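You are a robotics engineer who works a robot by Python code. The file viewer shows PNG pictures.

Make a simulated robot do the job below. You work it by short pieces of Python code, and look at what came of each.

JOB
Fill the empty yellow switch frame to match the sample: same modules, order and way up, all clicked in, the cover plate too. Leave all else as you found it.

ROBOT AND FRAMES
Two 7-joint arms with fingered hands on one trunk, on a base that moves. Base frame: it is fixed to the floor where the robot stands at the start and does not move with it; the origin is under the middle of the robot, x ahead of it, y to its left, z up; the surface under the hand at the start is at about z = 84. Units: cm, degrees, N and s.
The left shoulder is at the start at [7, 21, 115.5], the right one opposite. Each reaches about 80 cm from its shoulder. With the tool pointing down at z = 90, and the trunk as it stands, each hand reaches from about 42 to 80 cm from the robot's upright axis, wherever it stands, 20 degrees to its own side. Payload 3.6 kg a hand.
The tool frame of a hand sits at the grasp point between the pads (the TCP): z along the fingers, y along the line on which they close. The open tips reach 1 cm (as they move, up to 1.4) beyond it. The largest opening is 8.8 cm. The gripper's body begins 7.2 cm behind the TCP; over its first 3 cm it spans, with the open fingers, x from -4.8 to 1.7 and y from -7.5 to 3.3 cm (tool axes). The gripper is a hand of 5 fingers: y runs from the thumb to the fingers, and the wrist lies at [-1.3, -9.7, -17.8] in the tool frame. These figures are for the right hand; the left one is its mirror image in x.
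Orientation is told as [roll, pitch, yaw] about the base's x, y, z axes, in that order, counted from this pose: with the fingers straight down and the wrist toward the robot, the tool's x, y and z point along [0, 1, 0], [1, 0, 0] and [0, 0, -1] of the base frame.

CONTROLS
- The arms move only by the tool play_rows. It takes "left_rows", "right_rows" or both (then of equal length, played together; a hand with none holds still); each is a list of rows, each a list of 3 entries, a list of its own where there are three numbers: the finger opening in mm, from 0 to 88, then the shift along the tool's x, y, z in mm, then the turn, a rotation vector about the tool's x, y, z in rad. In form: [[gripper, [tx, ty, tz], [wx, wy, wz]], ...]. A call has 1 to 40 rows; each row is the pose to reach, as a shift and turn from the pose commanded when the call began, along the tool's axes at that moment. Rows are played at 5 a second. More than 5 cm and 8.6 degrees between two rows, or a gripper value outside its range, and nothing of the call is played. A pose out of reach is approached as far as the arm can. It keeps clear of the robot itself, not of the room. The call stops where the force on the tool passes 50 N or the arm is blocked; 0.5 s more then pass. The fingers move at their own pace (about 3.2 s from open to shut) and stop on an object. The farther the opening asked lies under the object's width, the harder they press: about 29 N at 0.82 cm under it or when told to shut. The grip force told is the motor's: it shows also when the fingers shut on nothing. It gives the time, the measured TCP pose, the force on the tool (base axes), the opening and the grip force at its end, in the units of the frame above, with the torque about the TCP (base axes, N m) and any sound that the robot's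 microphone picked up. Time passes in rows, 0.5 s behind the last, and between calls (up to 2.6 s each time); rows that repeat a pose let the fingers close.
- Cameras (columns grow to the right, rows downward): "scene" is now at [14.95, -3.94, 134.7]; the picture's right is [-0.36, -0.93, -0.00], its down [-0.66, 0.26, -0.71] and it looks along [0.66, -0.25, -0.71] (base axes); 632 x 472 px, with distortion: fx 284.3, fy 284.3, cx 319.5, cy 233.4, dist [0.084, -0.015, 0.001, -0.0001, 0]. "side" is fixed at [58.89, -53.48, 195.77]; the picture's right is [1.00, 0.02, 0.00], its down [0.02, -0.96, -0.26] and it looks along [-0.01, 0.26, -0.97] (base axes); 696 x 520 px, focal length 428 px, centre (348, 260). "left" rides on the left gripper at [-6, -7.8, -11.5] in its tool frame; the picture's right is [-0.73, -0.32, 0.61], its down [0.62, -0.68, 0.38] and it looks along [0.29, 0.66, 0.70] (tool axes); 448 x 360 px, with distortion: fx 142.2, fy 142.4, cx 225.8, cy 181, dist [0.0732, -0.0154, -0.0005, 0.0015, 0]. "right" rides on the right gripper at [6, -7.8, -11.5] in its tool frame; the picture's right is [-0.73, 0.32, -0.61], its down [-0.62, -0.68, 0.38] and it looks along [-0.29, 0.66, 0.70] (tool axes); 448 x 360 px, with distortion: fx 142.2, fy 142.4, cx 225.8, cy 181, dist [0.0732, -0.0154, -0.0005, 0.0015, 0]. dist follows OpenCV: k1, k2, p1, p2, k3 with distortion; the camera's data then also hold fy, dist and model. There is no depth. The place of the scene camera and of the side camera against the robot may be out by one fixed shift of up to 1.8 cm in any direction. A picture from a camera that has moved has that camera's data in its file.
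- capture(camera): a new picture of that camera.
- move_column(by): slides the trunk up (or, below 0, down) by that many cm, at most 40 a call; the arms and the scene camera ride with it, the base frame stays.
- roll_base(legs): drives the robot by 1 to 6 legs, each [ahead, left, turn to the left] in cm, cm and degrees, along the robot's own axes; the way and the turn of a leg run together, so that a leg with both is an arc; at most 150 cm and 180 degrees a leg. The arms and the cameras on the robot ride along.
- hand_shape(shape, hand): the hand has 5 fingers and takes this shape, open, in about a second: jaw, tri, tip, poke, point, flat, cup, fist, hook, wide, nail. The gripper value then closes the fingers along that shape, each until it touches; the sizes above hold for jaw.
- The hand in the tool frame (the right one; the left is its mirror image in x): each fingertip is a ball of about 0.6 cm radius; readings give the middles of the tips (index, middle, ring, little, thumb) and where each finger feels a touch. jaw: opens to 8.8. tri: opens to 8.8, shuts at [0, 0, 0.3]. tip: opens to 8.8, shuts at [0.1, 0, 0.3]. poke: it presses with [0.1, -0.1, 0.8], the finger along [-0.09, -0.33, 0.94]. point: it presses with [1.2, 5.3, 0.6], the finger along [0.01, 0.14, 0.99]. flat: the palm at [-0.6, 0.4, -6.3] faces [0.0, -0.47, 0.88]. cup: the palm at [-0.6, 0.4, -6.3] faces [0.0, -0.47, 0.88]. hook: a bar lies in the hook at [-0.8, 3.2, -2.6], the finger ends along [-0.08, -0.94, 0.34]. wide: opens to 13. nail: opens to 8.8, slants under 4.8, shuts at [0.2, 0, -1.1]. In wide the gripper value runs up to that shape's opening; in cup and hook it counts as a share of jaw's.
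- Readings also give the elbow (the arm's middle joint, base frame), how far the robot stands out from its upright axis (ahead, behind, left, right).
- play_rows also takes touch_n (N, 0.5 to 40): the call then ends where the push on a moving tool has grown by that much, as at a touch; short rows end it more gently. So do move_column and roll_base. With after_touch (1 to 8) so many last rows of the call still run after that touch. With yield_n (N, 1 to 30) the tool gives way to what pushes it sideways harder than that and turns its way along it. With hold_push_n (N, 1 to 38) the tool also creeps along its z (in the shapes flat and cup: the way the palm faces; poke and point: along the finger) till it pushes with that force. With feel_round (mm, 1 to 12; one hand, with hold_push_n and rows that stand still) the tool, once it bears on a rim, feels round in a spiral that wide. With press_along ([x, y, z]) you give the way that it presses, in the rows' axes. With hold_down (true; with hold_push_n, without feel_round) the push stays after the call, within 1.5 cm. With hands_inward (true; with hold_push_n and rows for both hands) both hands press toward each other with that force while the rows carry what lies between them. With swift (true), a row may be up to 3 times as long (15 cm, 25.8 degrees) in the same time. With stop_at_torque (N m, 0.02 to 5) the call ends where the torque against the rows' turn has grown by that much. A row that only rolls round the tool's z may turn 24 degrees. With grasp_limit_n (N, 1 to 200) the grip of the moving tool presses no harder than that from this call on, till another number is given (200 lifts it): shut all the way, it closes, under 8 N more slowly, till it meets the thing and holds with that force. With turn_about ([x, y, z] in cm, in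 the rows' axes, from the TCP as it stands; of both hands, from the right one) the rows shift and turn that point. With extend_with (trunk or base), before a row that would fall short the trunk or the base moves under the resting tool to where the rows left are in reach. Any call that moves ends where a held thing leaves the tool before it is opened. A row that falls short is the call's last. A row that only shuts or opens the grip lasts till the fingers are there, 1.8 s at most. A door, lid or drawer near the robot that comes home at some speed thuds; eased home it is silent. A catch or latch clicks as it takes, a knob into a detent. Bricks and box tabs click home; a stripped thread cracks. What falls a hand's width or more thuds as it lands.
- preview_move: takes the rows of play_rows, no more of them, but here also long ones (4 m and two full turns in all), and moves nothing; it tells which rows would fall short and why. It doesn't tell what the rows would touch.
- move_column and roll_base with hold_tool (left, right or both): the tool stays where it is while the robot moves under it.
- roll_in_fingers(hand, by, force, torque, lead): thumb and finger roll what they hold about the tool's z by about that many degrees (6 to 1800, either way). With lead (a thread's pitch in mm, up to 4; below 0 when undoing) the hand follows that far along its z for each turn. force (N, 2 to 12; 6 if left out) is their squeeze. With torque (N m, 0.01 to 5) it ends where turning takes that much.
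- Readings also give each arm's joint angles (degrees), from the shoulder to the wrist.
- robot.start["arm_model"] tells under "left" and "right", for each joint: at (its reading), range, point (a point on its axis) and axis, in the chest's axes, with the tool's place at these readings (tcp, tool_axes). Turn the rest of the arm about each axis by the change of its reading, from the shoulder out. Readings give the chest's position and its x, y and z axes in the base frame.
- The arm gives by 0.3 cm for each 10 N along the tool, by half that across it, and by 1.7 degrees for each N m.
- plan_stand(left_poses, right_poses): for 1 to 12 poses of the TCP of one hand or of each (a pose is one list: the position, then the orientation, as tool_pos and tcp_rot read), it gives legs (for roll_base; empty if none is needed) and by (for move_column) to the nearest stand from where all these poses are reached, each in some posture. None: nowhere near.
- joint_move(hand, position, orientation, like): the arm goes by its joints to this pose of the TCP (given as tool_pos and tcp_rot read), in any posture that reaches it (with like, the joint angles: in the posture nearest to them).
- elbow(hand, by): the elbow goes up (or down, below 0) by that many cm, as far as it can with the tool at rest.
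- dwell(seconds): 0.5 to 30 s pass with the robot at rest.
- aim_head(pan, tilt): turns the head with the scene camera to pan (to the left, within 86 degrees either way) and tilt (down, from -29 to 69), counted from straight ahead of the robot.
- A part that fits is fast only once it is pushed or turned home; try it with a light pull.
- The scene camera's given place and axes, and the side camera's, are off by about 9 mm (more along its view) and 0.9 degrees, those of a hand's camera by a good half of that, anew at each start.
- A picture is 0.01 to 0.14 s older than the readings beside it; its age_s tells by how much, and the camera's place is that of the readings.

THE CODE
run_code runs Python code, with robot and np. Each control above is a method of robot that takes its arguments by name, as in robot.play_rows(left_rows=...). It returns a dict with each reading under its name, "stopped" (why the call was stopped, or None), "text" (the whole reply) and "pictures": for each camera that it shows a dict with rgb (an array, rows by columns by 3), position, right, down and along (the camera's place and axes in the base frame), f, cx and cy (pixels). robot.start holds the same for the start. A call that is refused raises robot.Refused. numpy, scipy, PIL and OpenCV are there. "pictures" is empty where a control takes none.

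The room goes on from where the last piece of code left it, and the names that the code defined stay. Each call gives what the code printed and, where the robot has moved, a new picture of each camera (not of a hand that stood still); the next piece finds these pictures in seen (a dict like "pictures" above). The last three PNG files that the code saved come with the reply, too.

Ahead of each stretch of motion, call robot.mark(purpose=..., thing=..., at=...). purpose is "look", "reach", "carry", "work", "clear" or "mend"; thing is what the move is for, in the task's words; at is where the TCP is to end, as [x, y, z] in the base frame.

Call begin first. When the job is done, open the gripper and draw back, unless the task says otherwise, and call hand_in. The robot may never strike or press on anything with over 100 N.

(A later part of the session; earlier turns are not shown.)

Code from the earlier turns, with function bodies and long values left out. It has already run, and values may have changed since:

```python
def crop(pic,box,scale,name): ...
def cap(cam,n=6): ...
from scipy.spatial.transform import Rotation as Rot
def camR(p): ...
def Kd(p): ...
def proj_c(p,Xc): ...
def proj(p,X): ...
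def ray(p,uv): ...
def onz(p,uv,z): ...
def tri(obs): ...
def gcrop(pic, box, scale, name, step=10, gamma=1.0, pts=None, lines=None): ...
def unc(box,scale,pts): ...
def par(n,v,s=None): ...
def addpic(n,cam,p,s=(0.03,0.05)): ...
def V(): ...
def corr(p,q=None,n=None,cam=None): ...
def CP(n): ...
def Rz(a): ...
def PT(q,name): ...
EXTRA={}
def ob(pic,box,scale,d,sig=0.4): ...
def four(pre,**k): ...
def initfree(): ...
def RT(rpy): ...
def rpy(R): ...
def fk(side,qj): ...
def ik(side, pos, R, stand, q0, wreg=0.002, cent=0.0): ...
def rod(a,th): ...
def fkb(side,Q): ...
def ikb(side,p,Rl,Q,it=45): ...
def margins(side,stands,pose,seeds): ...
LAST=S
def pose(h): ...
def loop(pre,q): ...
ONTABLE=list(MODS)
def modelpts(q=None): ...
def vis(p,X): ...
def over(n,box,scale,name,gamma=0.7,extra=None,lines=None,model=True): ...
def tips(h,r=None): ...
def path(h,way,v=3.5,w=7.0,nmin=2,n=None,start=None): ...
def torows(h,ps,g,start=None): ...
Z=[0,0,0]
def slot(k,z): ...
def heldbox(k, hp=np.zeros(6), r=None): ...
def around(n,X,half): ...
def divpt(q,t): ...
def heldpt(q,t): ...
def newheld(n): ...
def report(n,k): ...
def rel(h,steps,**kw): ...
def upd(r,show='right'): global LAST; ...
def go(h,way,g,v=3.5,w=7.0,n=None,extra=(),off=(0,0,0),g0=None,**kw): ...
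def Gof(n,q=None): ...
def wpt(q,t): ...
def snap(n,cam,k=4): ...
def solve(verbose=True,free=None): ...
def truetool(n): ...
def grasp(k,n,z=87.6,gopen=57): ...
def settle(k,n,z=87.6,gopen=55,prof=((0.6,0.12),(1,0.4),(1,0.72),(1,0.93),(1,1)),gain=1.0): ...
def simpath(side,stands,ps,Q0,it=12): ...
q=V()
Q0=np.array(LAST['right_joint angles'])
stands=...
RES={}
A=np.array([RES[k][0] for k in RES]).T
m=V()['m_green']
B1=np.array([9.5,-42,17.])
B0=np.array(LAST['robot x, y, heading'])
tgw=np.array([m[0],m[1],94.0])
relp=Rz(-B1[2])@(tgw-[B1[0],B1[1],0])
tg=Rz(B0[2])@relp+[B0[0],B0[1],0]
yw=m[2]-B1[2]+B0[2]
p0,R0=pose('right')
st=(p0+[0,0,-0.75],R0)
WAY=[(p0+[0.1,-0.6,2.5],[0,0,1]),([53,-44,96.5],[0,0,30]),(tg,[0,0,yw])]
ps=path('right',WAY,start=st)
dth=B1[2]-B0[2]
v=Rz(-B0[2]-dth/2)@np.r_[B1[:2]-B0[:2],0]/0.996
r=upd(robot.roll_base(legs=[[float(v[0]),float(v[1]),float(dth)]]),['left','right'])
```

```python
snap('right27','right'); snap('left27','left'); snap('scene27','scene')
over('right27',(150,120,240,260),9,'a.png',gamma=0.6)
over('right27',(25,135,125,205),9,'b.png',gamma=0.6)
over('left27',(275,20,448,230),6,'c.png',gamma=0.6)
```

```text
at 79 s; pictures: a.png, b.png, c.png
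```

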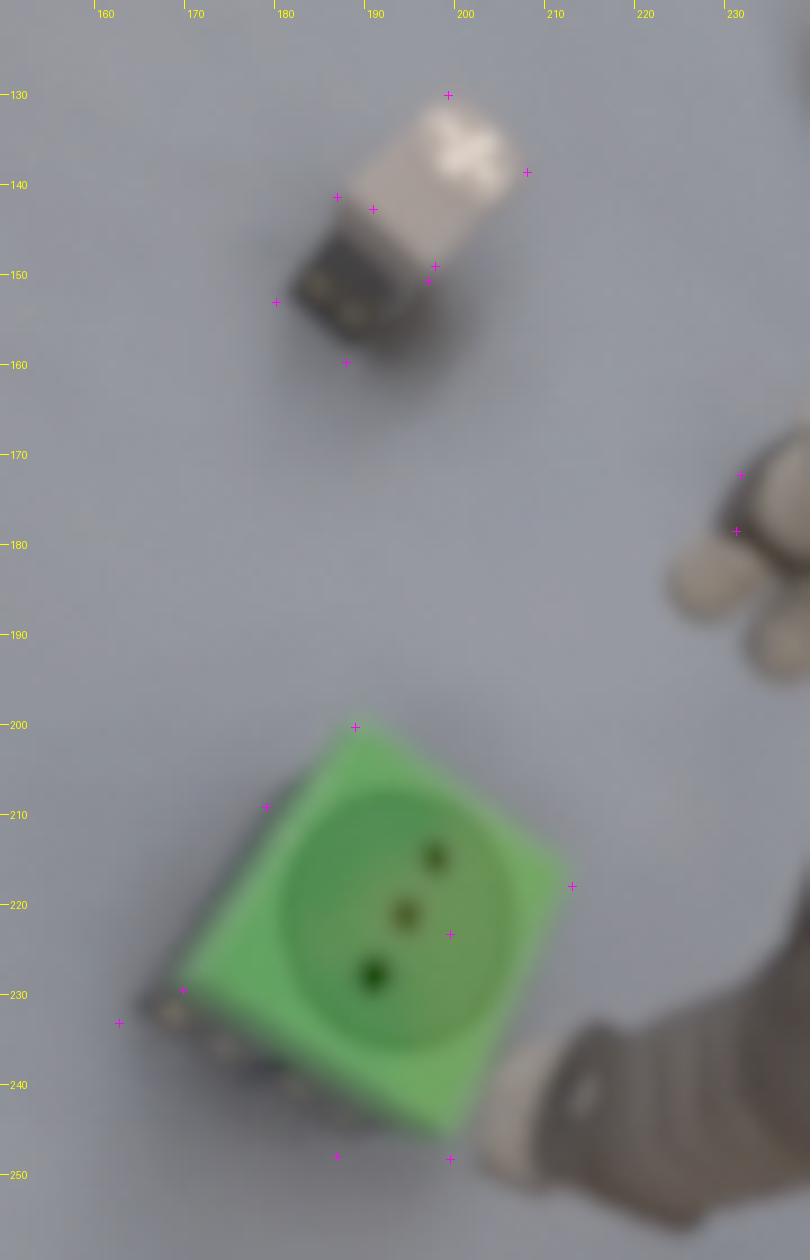

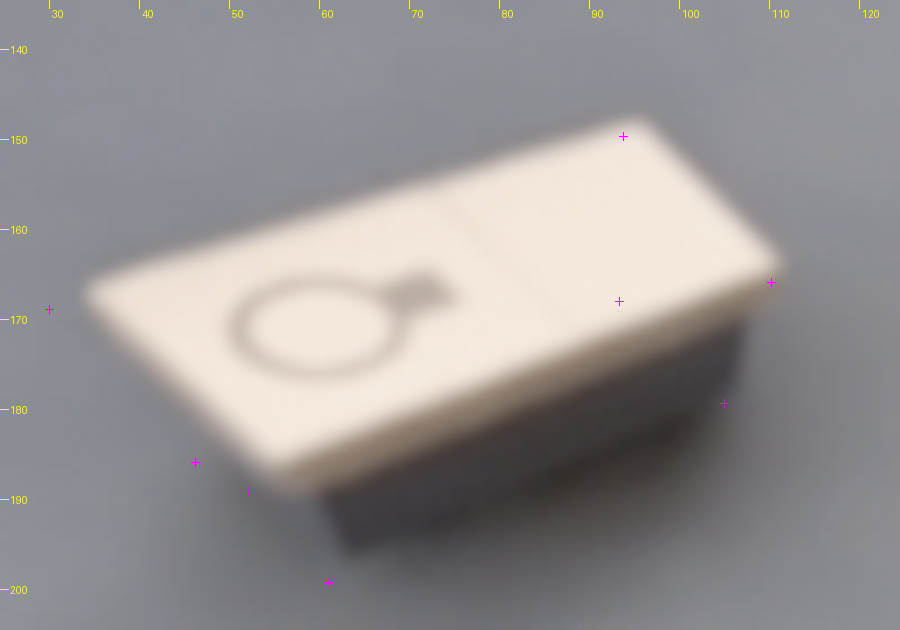

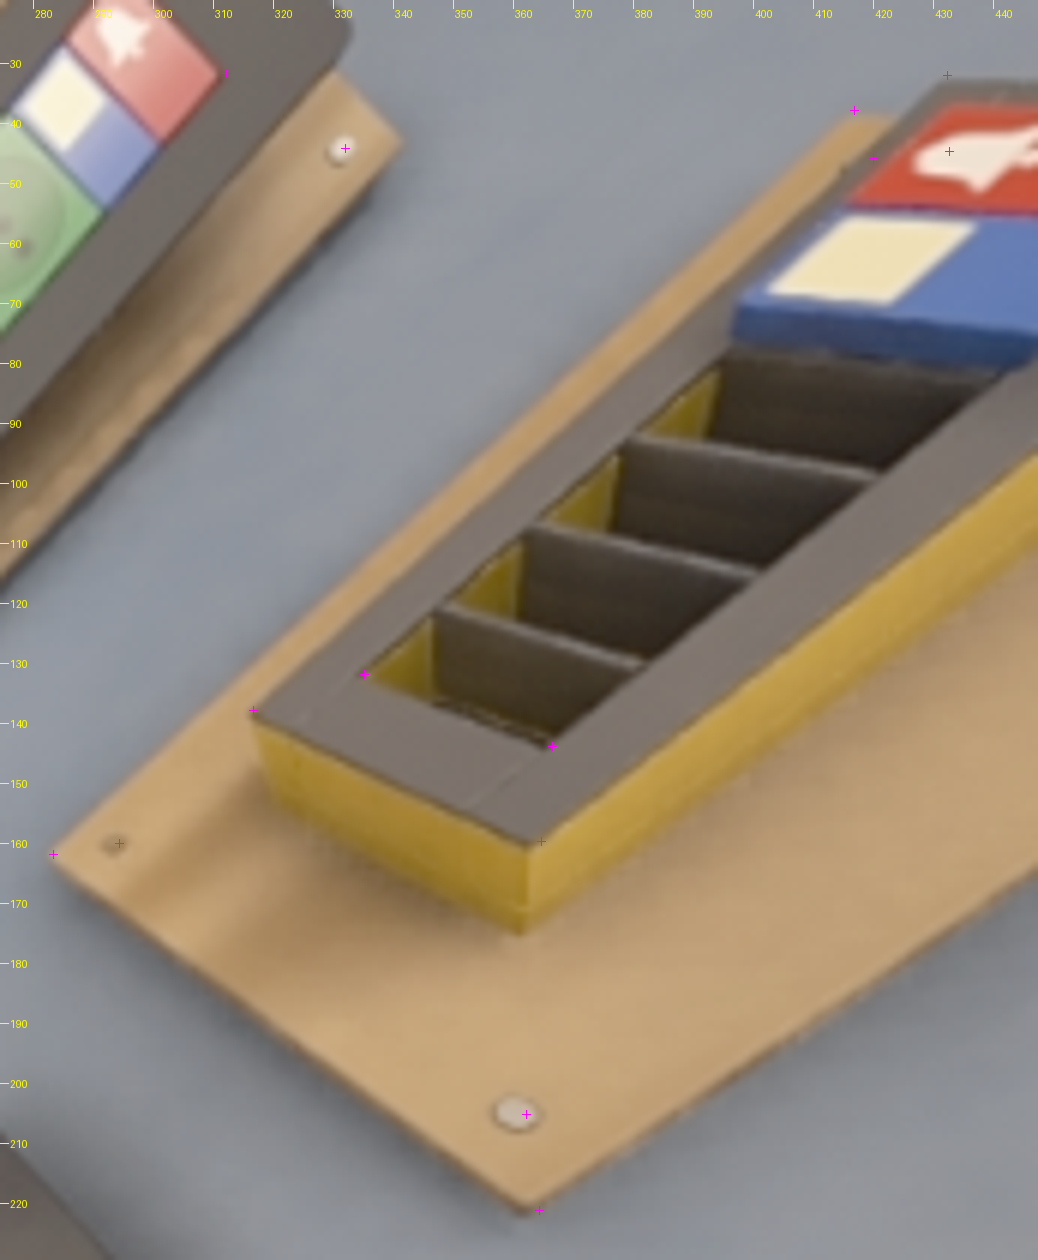

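```python
ob('right27',(150,120),9,{**four('top:green',FL=(358,712),FR=(574,872),NR=(453,1140),NL=(186,976)),'top:green:C':(405,915),'bot:green:NL':(131,1006),**four('top:grey',FL=(449,88),FR=(528,162),NR=(435,270),NL=(343,186)),**four('bot:grey',NL=(284,290),NR=(351,348))},0.6)
ob('right27',(25,135),9,{**four('top:white',FR=(74,287),NR=(638,113),NL=(788,262),FL=(266,471)),**four('bot:white',FL=(348,564),NL=(737,386))},0.7)
ob('left27',(275,20),6,{**four('fout',FL=(247,713),NL=(531,843),FR=(940,79)),**four('fin',FL=(359,675),NL=(546,748)),**four('board',FL=(47,855),NL=(528,1211)),**four('screw',FL=(114,844),NL=(517,1113)),'free:sBR':(341,149),'free:mBR':(222,76),'div:1:F':(438,607),'div:1:N':(646,667),'div:2:F':(533,526),'div:2:N':(764,574),'div:3:F':(631,438),'div:3:N':(884,476)},0.4)
solve(False); p,R=truetool('right27'); print(p,rpy(R),V()['m_green'],V()['m_white'],V()['m_grey'],V()['mh'])
m=V()['m_green']; d=np.array([m[0],m[1],87.65])-p; w=Rot.from_matrix(RT([0,0,m[2]])@R.T).as_rotvec(degrees=True)*[0.5,0.5,1]
prof=[(0.4,0.08),(0.8,0.25),(1,0.48),(1,0.7),(1,0.87),(1,0.97),(1,1)]
p0,R0=pose('right'); t=robot.preview_move(right_rows=[[57,(10*R0.T@d).tolist(),[0,0,0]]])['text']; print(t)
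if 'short' not in t:
    r=rel('right',[(57,d*[a,a,b],w*a) for a,b in prof]+[(56,d,w),(0,d,w)],grasp_limit_n=16); print(r['right_fingertips'])
    snap('right28','right'); over('right28',(165,160,275,270),9,'a.png',model=False,extra=np.vstack(heldbox('green')))
```

```text
[ 72.20327917 -68.8170812   93.77407474] [ 0.17076395 -0.15481952 91.37394124] [ 71.91181704 -68.85937561  91.30193539] [  59.15797915  -70.90729305 -101.81678818] [ 65.01285197 -56.20447845  89.70715602] [3.63452354]
every row is in reach
right fingertips at the last pose, as now bent (base frame): [[71.1, -65.1, 87.4], [72.5, -65.0, 87.5], [74.0, -69.1, 92.5], [74.9, -69.2, 92.9], [71.9, -72.1, 87.4]]
right pos [71.81, -68.59, 87.68] rot [0.2, -0.2, 91.4] F [-0.4, -0.8, 0.1] T [0.02, 0.0, -0.03] w 3.62 g 16.0 q [87.9, 65.1, -108.6, 59.5, 139.3, -70.3, -94.1]
t 82.9 ['left_mean force: [0.0, 0.01, 0.05]', 'right_mean force: [0.19, 0.14, 0.1]', 'right_touch: [[0.83, 1.91, 0.25], [-0.69, 2.14, 0.36], -, -, [-0.01, -2.36, 0.34]]']
[[0.77, 2.38, 0.35], [-0.65, 2.4, 0.35], [-2.09, -0.6, -4.98], [-3.01, -0.75, -5.49], [0.05, -2.69, 0.27]]
at 83 s; pictures: scene, right, side, a.png
```

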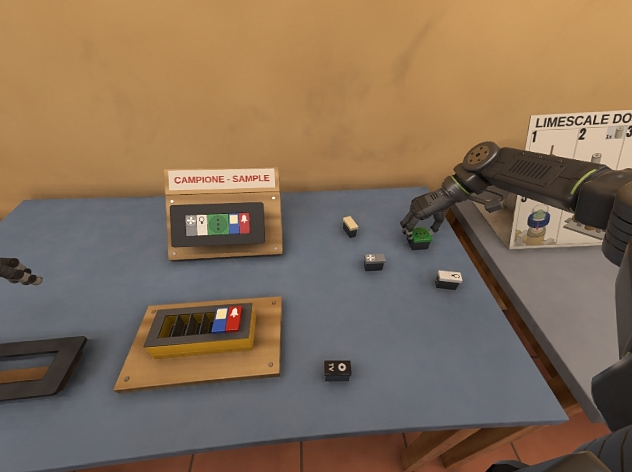

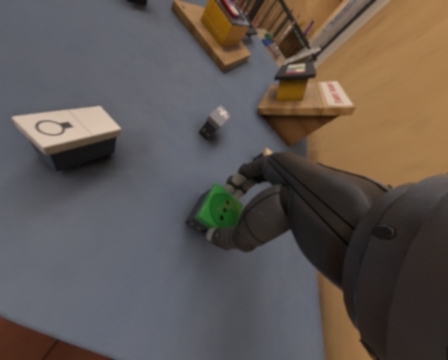

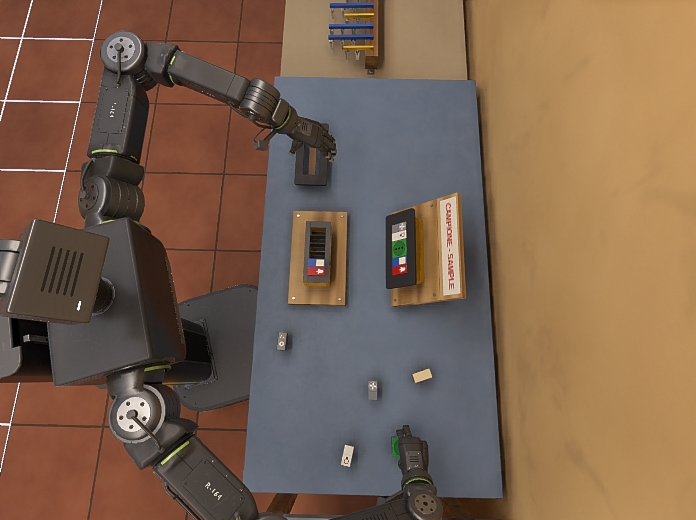

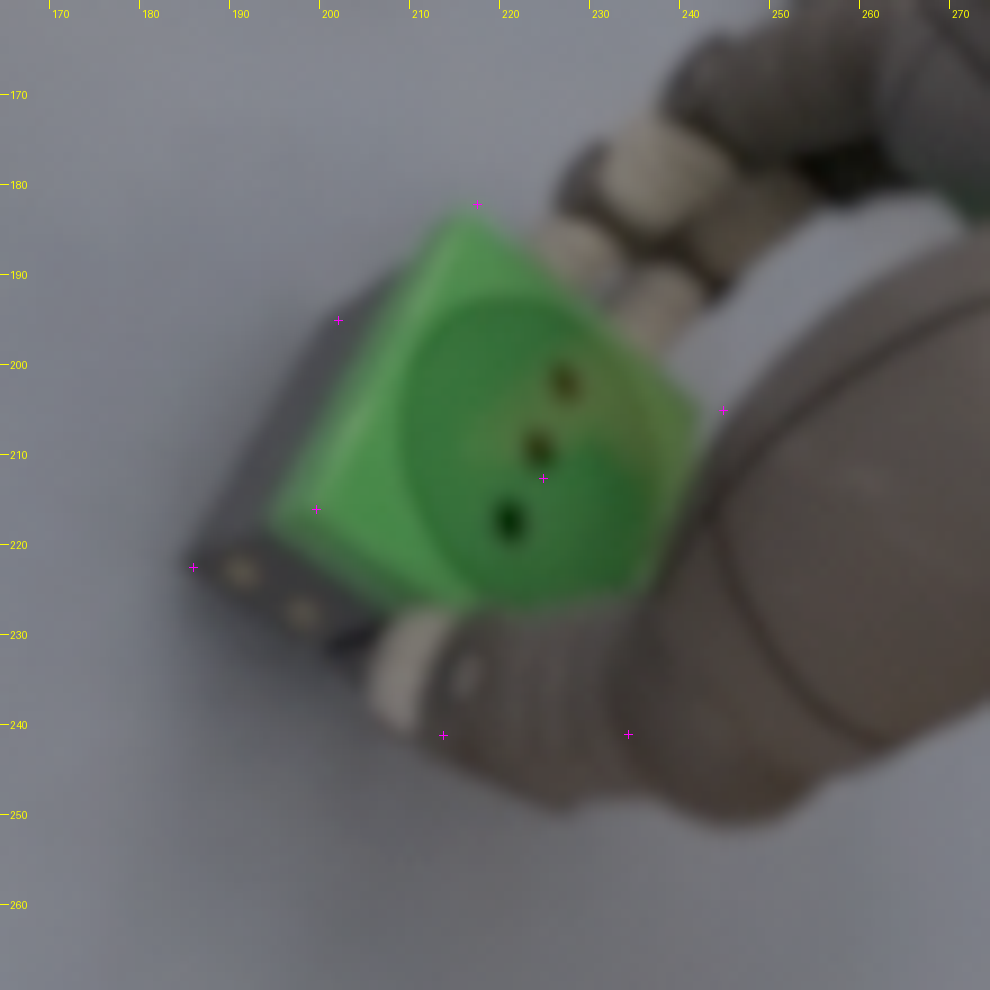

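```python
fy=V()['frame'][2]; p0,R=pose('right'); tg=slot('green',94.65)+[0.1,-0.08,0]; y0=rpy(R)[2]
robot.mark(purpose='carry',thing='green socket module',at=slot('green',92.3).tolist())
r=go('right',[(p0+[-0.5,0.6,4.8],[0,0,y0-1]),([63,-55,96.5],[0,0,y0-30]),(tg+[0.5,-3.5,2.0],[0,0,fy+3]),(tg+[0,-0.1,1.0],[0,0,fy]),(tg,[0,0,fy])],0)
if r:
    ONTABLE.remove('green')
    snap('right29','right'); snap('scene29','scene'); snap('left29','left')
    E=np.vstack(heldbox('green'))
    over('right29',(90,120,270,295),6,'a.png',extra=E,gamma=0.6)
    over('left29',(335,15,448,140),9,'c.png',extra=E,gamma=0.6)
    over('scene29',(140,285,260,360),10,'b.png',extra=E,gamma=0.6)
```

```text
right pos [50.91, -22.15, 94.57] rot [0.0, -0.1, -0.5] F [-0.1, -0.2, 0.2] T [0.0, 0.01, -0.03] w 3.55 g 15.6 q [112.9, -1.6, -116.0, 105.4, 73.7, -79.7, 127.2]
t 88.1 ['right_touch: [[0.86, 2.13, 0.26], [-0.65, 2.12, 0.3], -, -, [0.17, -2.31, 0.3]]']
at 88 s; pictures: scene, right, side, a.png, c.png, b.png
```

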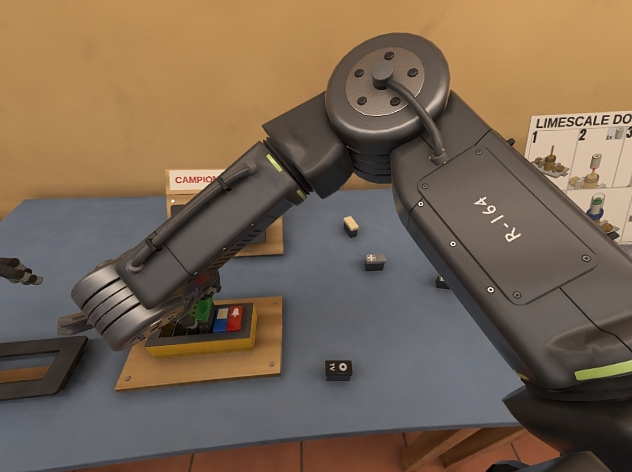

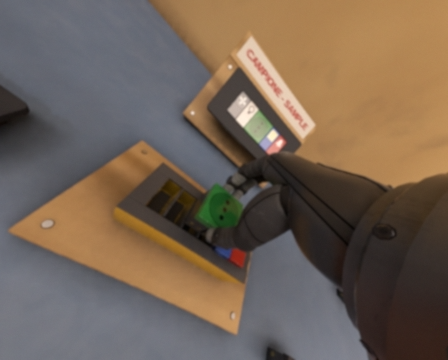

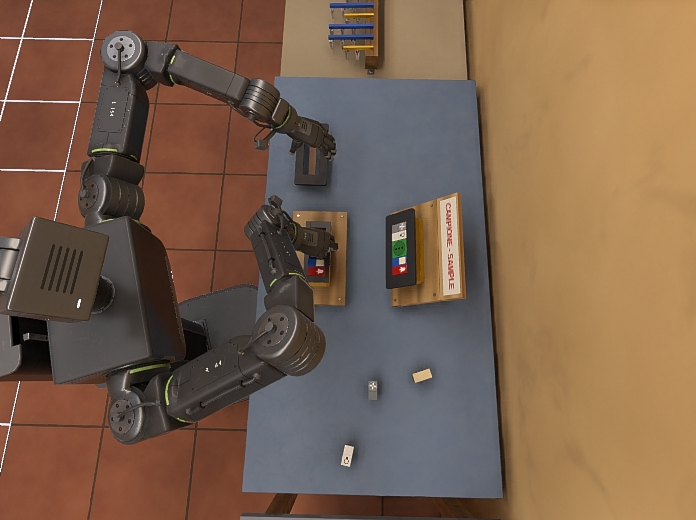

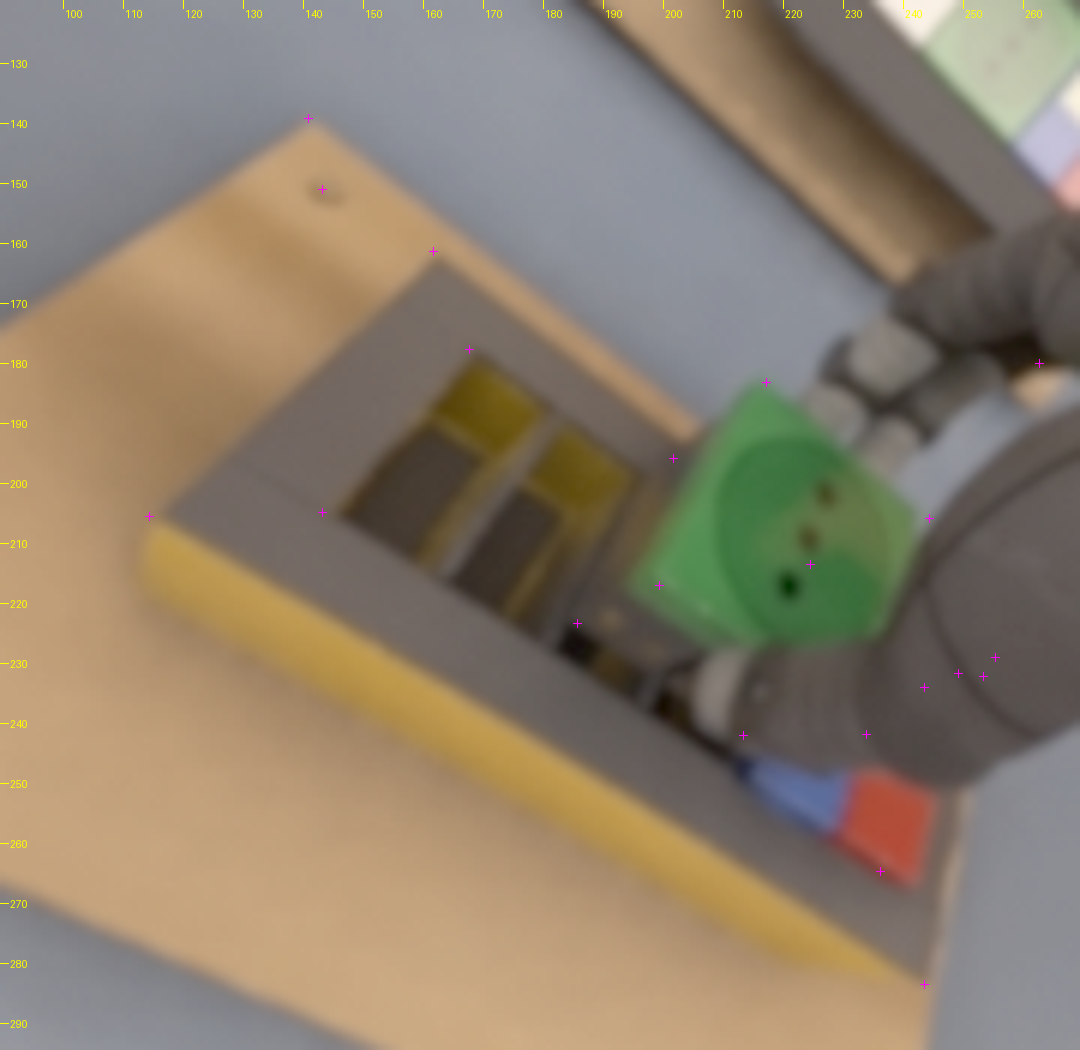

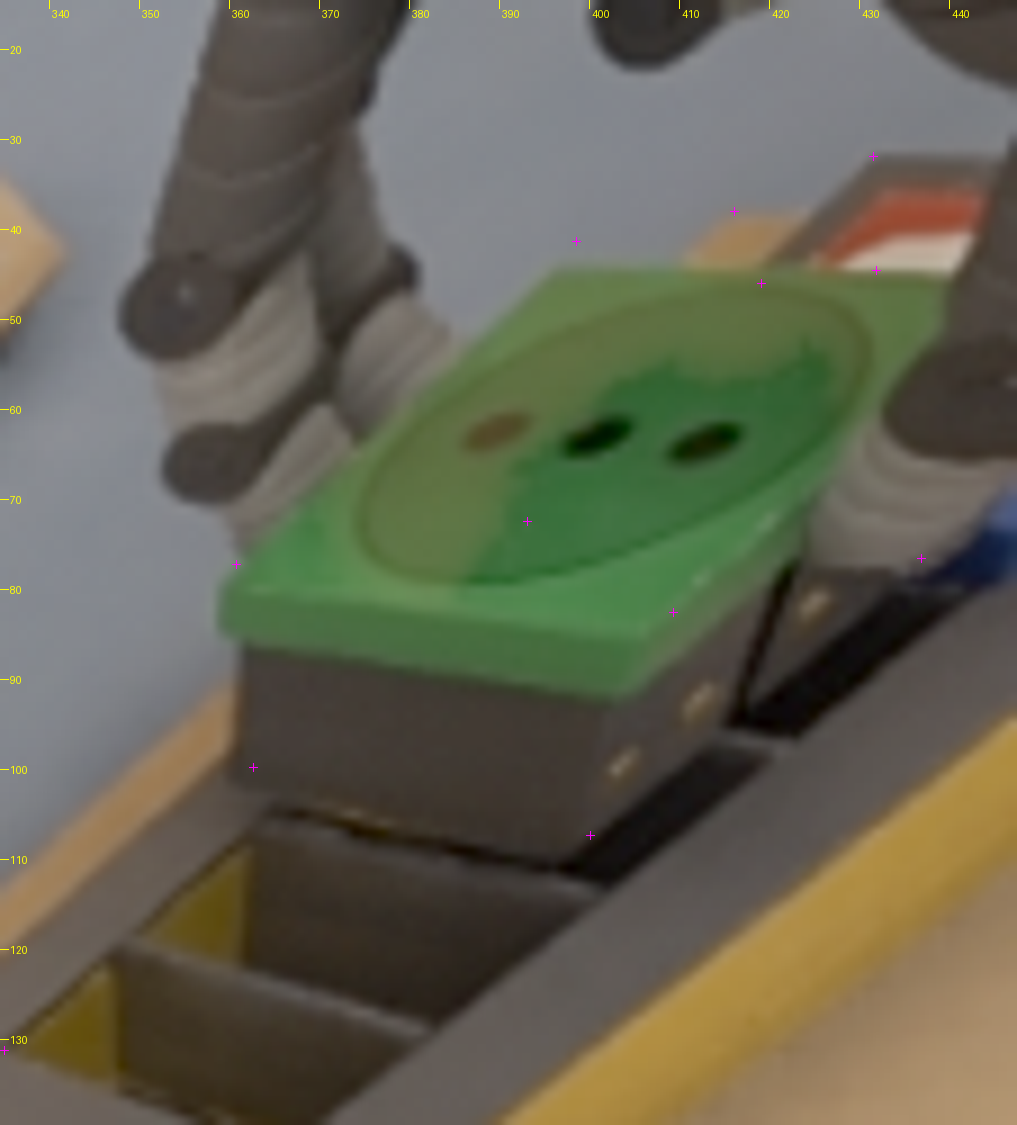

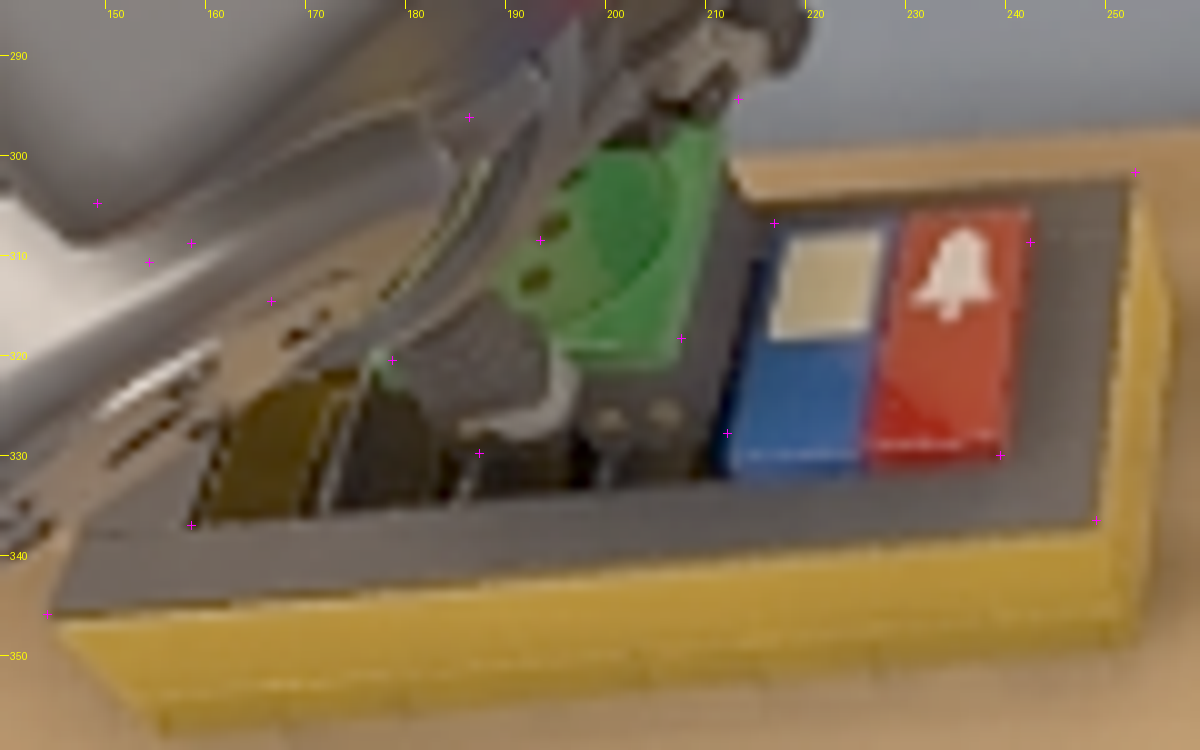

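```python
_h=heldpt
def heldpt2(q,t):
    if t[3]=='C':
        h=q['h_'+t[1]]; return h[:3]+Rot.from_euler('xyz',h[3:],degrees=True).as_matrix()@[0,0,q['mh'][0]]
    return _h(q,t)
EXTRA['h']=heldpt2
newheld('green')
ob('right29',(90,120),6,{**four('fin',FL=(476,348),NL=(327,513)),**four('fout',FL=(438,255),NL=(153,517),NR=(926,986)),'board:FL':(311,119),'screw:FL':(325,193),'div:1:F':(560,413),'div:1:N':(438,577),'div:2:N':(545,643),
 'h:green:top:FL':(759,379),'h:green:top:FR':(922,512),'h:green:top:C':(809,540),'h:green:mid:NL':(622,586)},0.5)
ob('left29',(335,15),9,{'h:green:top:FL':(216,590),'h:green:mid:FL':(216,637),'h:green:top:NL':(645,636),'h:green:mid:NL':(627,700),'h:green:top:FR':(559,265),'h:green:top:C':(598,437),'h:green:bot:FL':(229,790),'h:green:bot:NL':(564,861),'fout:FR':(871,155),'div:1:F':(118,945),'div:1:N':(434,1032),'div:2:F':(260,824),'div:2:N':(606,890),'div:3:N':(784,745)},0.4)
ob('scene29',(140,285),10,{**four('fout',FR=(1133,177),NR=(1097,524),NL=(46,616)),'fin:NL':(192,525),'div:1:N':(323,516),'div:2:N':(461,505),'div:3:N':(601,493),'h:green:top:FR':(724,116),'h:green:top:NR':(668,346),'h:green:top:C':(551,226),'h:green:bot:NR':(710,441)},0.5)
solve(False); report('green','green'); print(V()['body'],V()['fin'],V()['mh'],V()['ft'])
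```

```text
bottom - slot [0.43 0.23 0.46] top - slot [0.42 0.21 4.09] rot [ 0.28 -0.11 -0.51] top-tcp [-0.04  0.25 -0.05]
[1.97190994 0.8901928 ] [2.00667754 6.45414881] [3.63444251] [0.79551997]
at 88 s; pictures: none, as the robot has not moved
```

```python
W=[-0.1,0.05,0.5]; c=np.array([-0.38,-0.2,0])
r=rel('right',[(0,c*0.7,W),(0,c+[0,0,-0.05],W)]+[(0,c+[0,0,-z],W) for z in [0.2,0.4,0.65,0.95,1.3,1.7,2.05,2.3,2.5]],touch_n=6)
snap('left30','left')
over('left30',(335,15,448,140),9,'c.png',model=False,gamma=0.6)
```

```text
right pos [50.41, -22.3, 92.51] rot [-0.2, -0.2, 0.1] F [1.6, -1.6, 0.9] T [0.0, -0.03, 0.02] w 3.55 g 16.0 q [109.2, -1.7, -116.5, 106.0, 70.1, -80.7, 128.9]
t 91.1 ['right_touch: [[0.79, 2.11, 0.34], [-0.67, 2.16, 0.25], -, -, [0.03, -2.29, 0.36]]', "stopped in row 11 (right hand): the force on the tool changed by as much as was asked; the commanded pose now lies on the row's line, as far along as the tool got"]
at 91 s; pictures: scene, right, side, c.png
```

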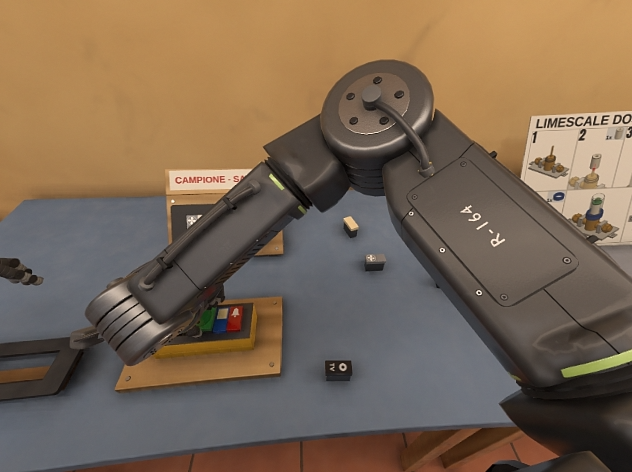

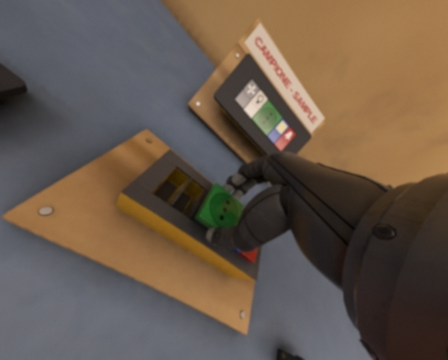

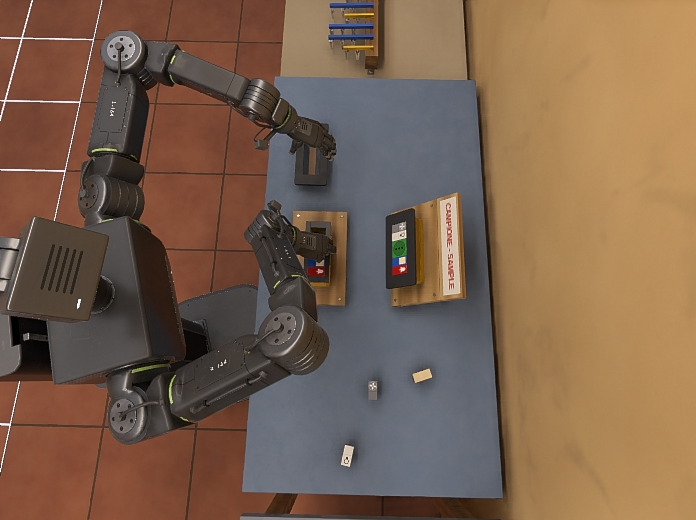

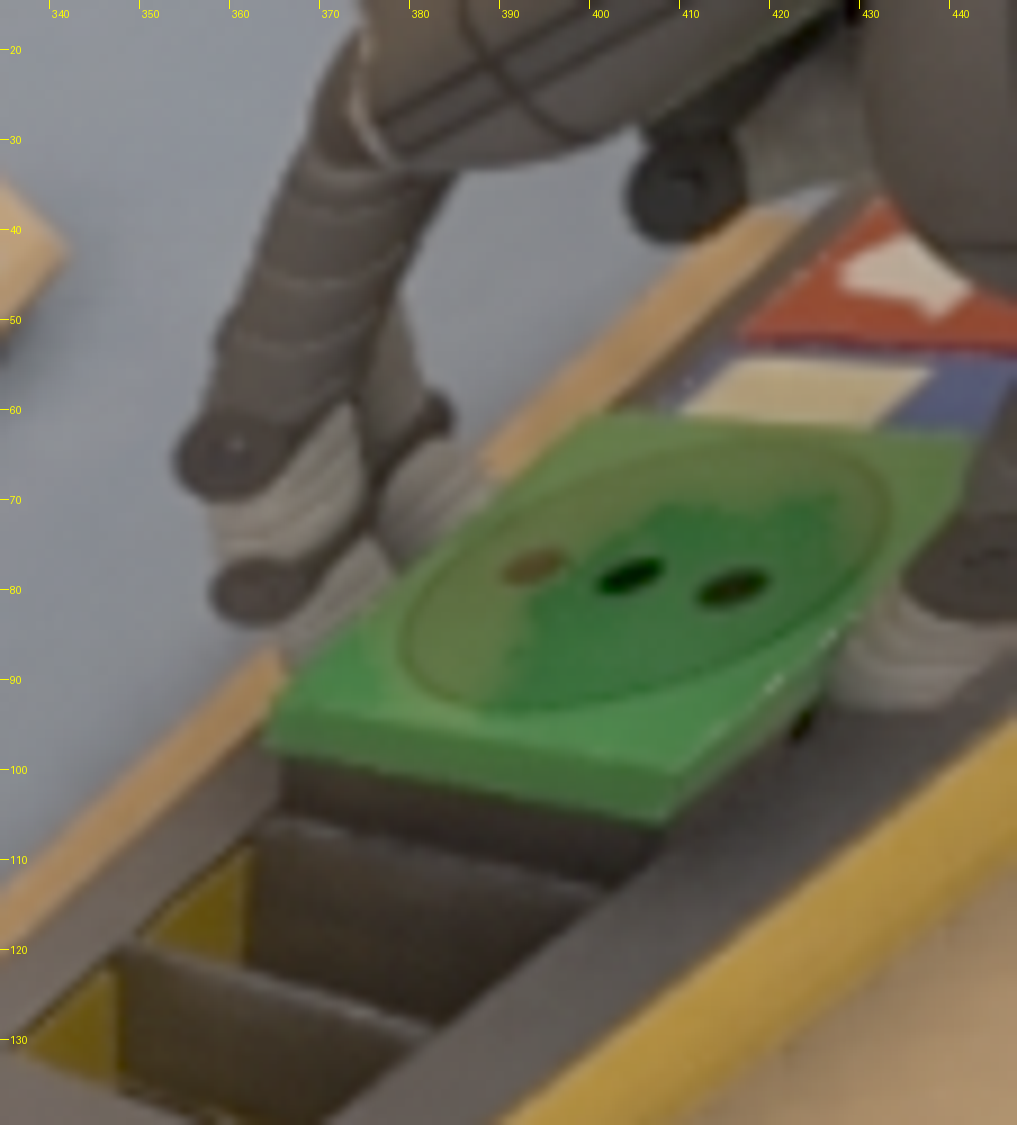

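```python
robot.mark(purpose='work',thing='green socket module',at=slot('green',92.5).tolist())
print(robot.preview_move(right_rows=[[0,[2,0,12],Z]])['text'].split('\n')[0])
c=np.array([0.12,0.3,0])
r=rel('right',[(52,Z,Z),(52,c*0.5+[0,0,0.8],Z),(52,c+[0,0,1.5],Z),(48,c+[0,0,1.55],Z),(6,c+[0,0,1.55],Z)])
r=rel('right',[(6,[0,0,-z],Z) for z in [0.3,0.6,0.9,1.2,1.5,1.75,2.0,2.2,2.4,2.55]],touch_n=36)
snap('left31','left')
over('left31',(335,15,448,140),9,'c.png',model=False,gamma=0.6)
```

```text
every row is in reach
right pos [50.45, -22.05, 94.04] rot [-0.2, -0.2, 0.1] F [0.0, 0.2, 0.1] T [0.02, -0.01, -0.02] w 0.61 g 0.2 q [110.5, -1.1, -114.8, 105.8, 71.7, -81.5, 127.1]
t 94.9 []
right pos [50.45, -22.16, 92.62] rot [0.3, -0.4, -0.1] F [-0.5, -3.0, 28.1] T [-0.02, 0.14, 0.0] w 0.84 g 0.8 q [108.3, -1.8, -116.1, 104.9, 69.4, -80.9, 128.3]
t 97.2 ['right_touch: [[0.52, 1.03, 0.96], [-1.12, 0.84, 0.96], -, -, [0.22, -1.18, 0.93]]', 'heard: snap']
at 97 s; pictures: scene, right, side, c.png
```

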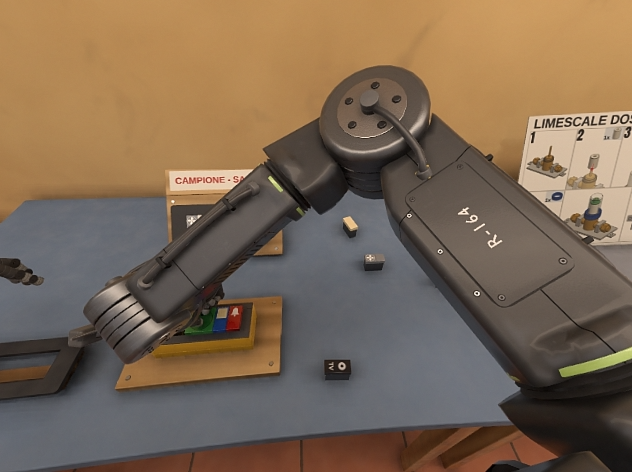

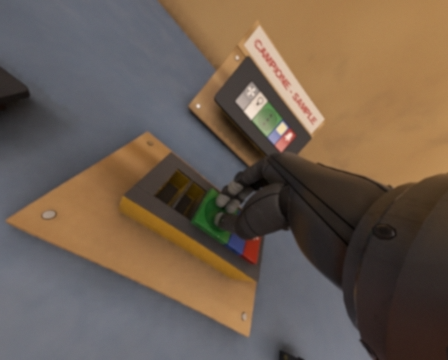

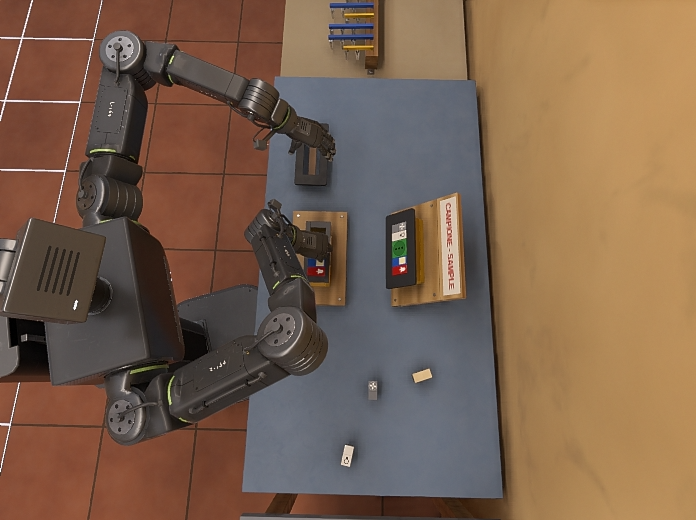

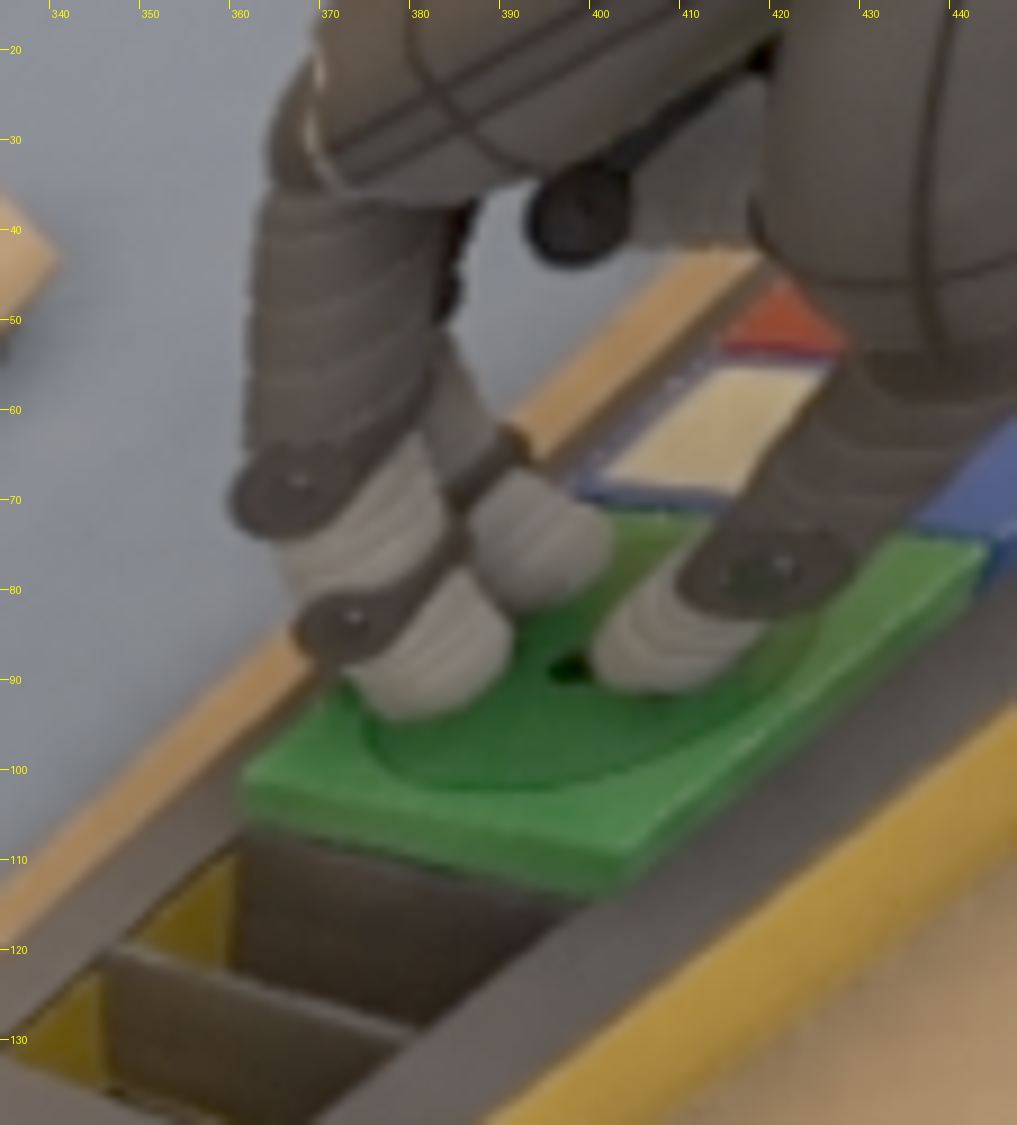

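```python
q=V(); m=q['m_white']; p0,_=pose('right')
robot.mark(purpose='reach',thing='white bulb module',at=[float(m[0]),float(m[1]),87.65])
r=go('right',[(p0+[0.1,-0.6,2.3],[0,0,0]),([54,-42,96],[0,0,-4]),([m[0]-0.4,m[1]+1.8,93.2],[0,0,m[2]+90.5]),([m[0],m[1],89.7],[0,0,m[2]+90])],36,off=(0,0.1,-1.1),g0=(6,1))
if r:
    snap('right32','right'); snap('left32','left'); snap('scene32','scene')
    over('right32',(160,160,280,280),9,'a.png',extra=tips('right'))
    over('right32',around('right32',np.r_[q['m_grey'][:2],86],55),8,'b.png')
    over('scene32',(140,285,260,360),9,'c.png',model=False)
```

```text
right pos [59.32, -70.92, 89.99] rot [-0.4, 0.3, -11.5] F [-0.3, -0.2, 0.4] T [0.0, 0.01, 0.02] w 3.61 g 0.1 q [109.6, 102.4, -124.0, 131.9, 42.1, -66.5, 70.4]
t 102.3 []
at 102 s; pictures: scene, right, side, a.png, b.png, c.png
```

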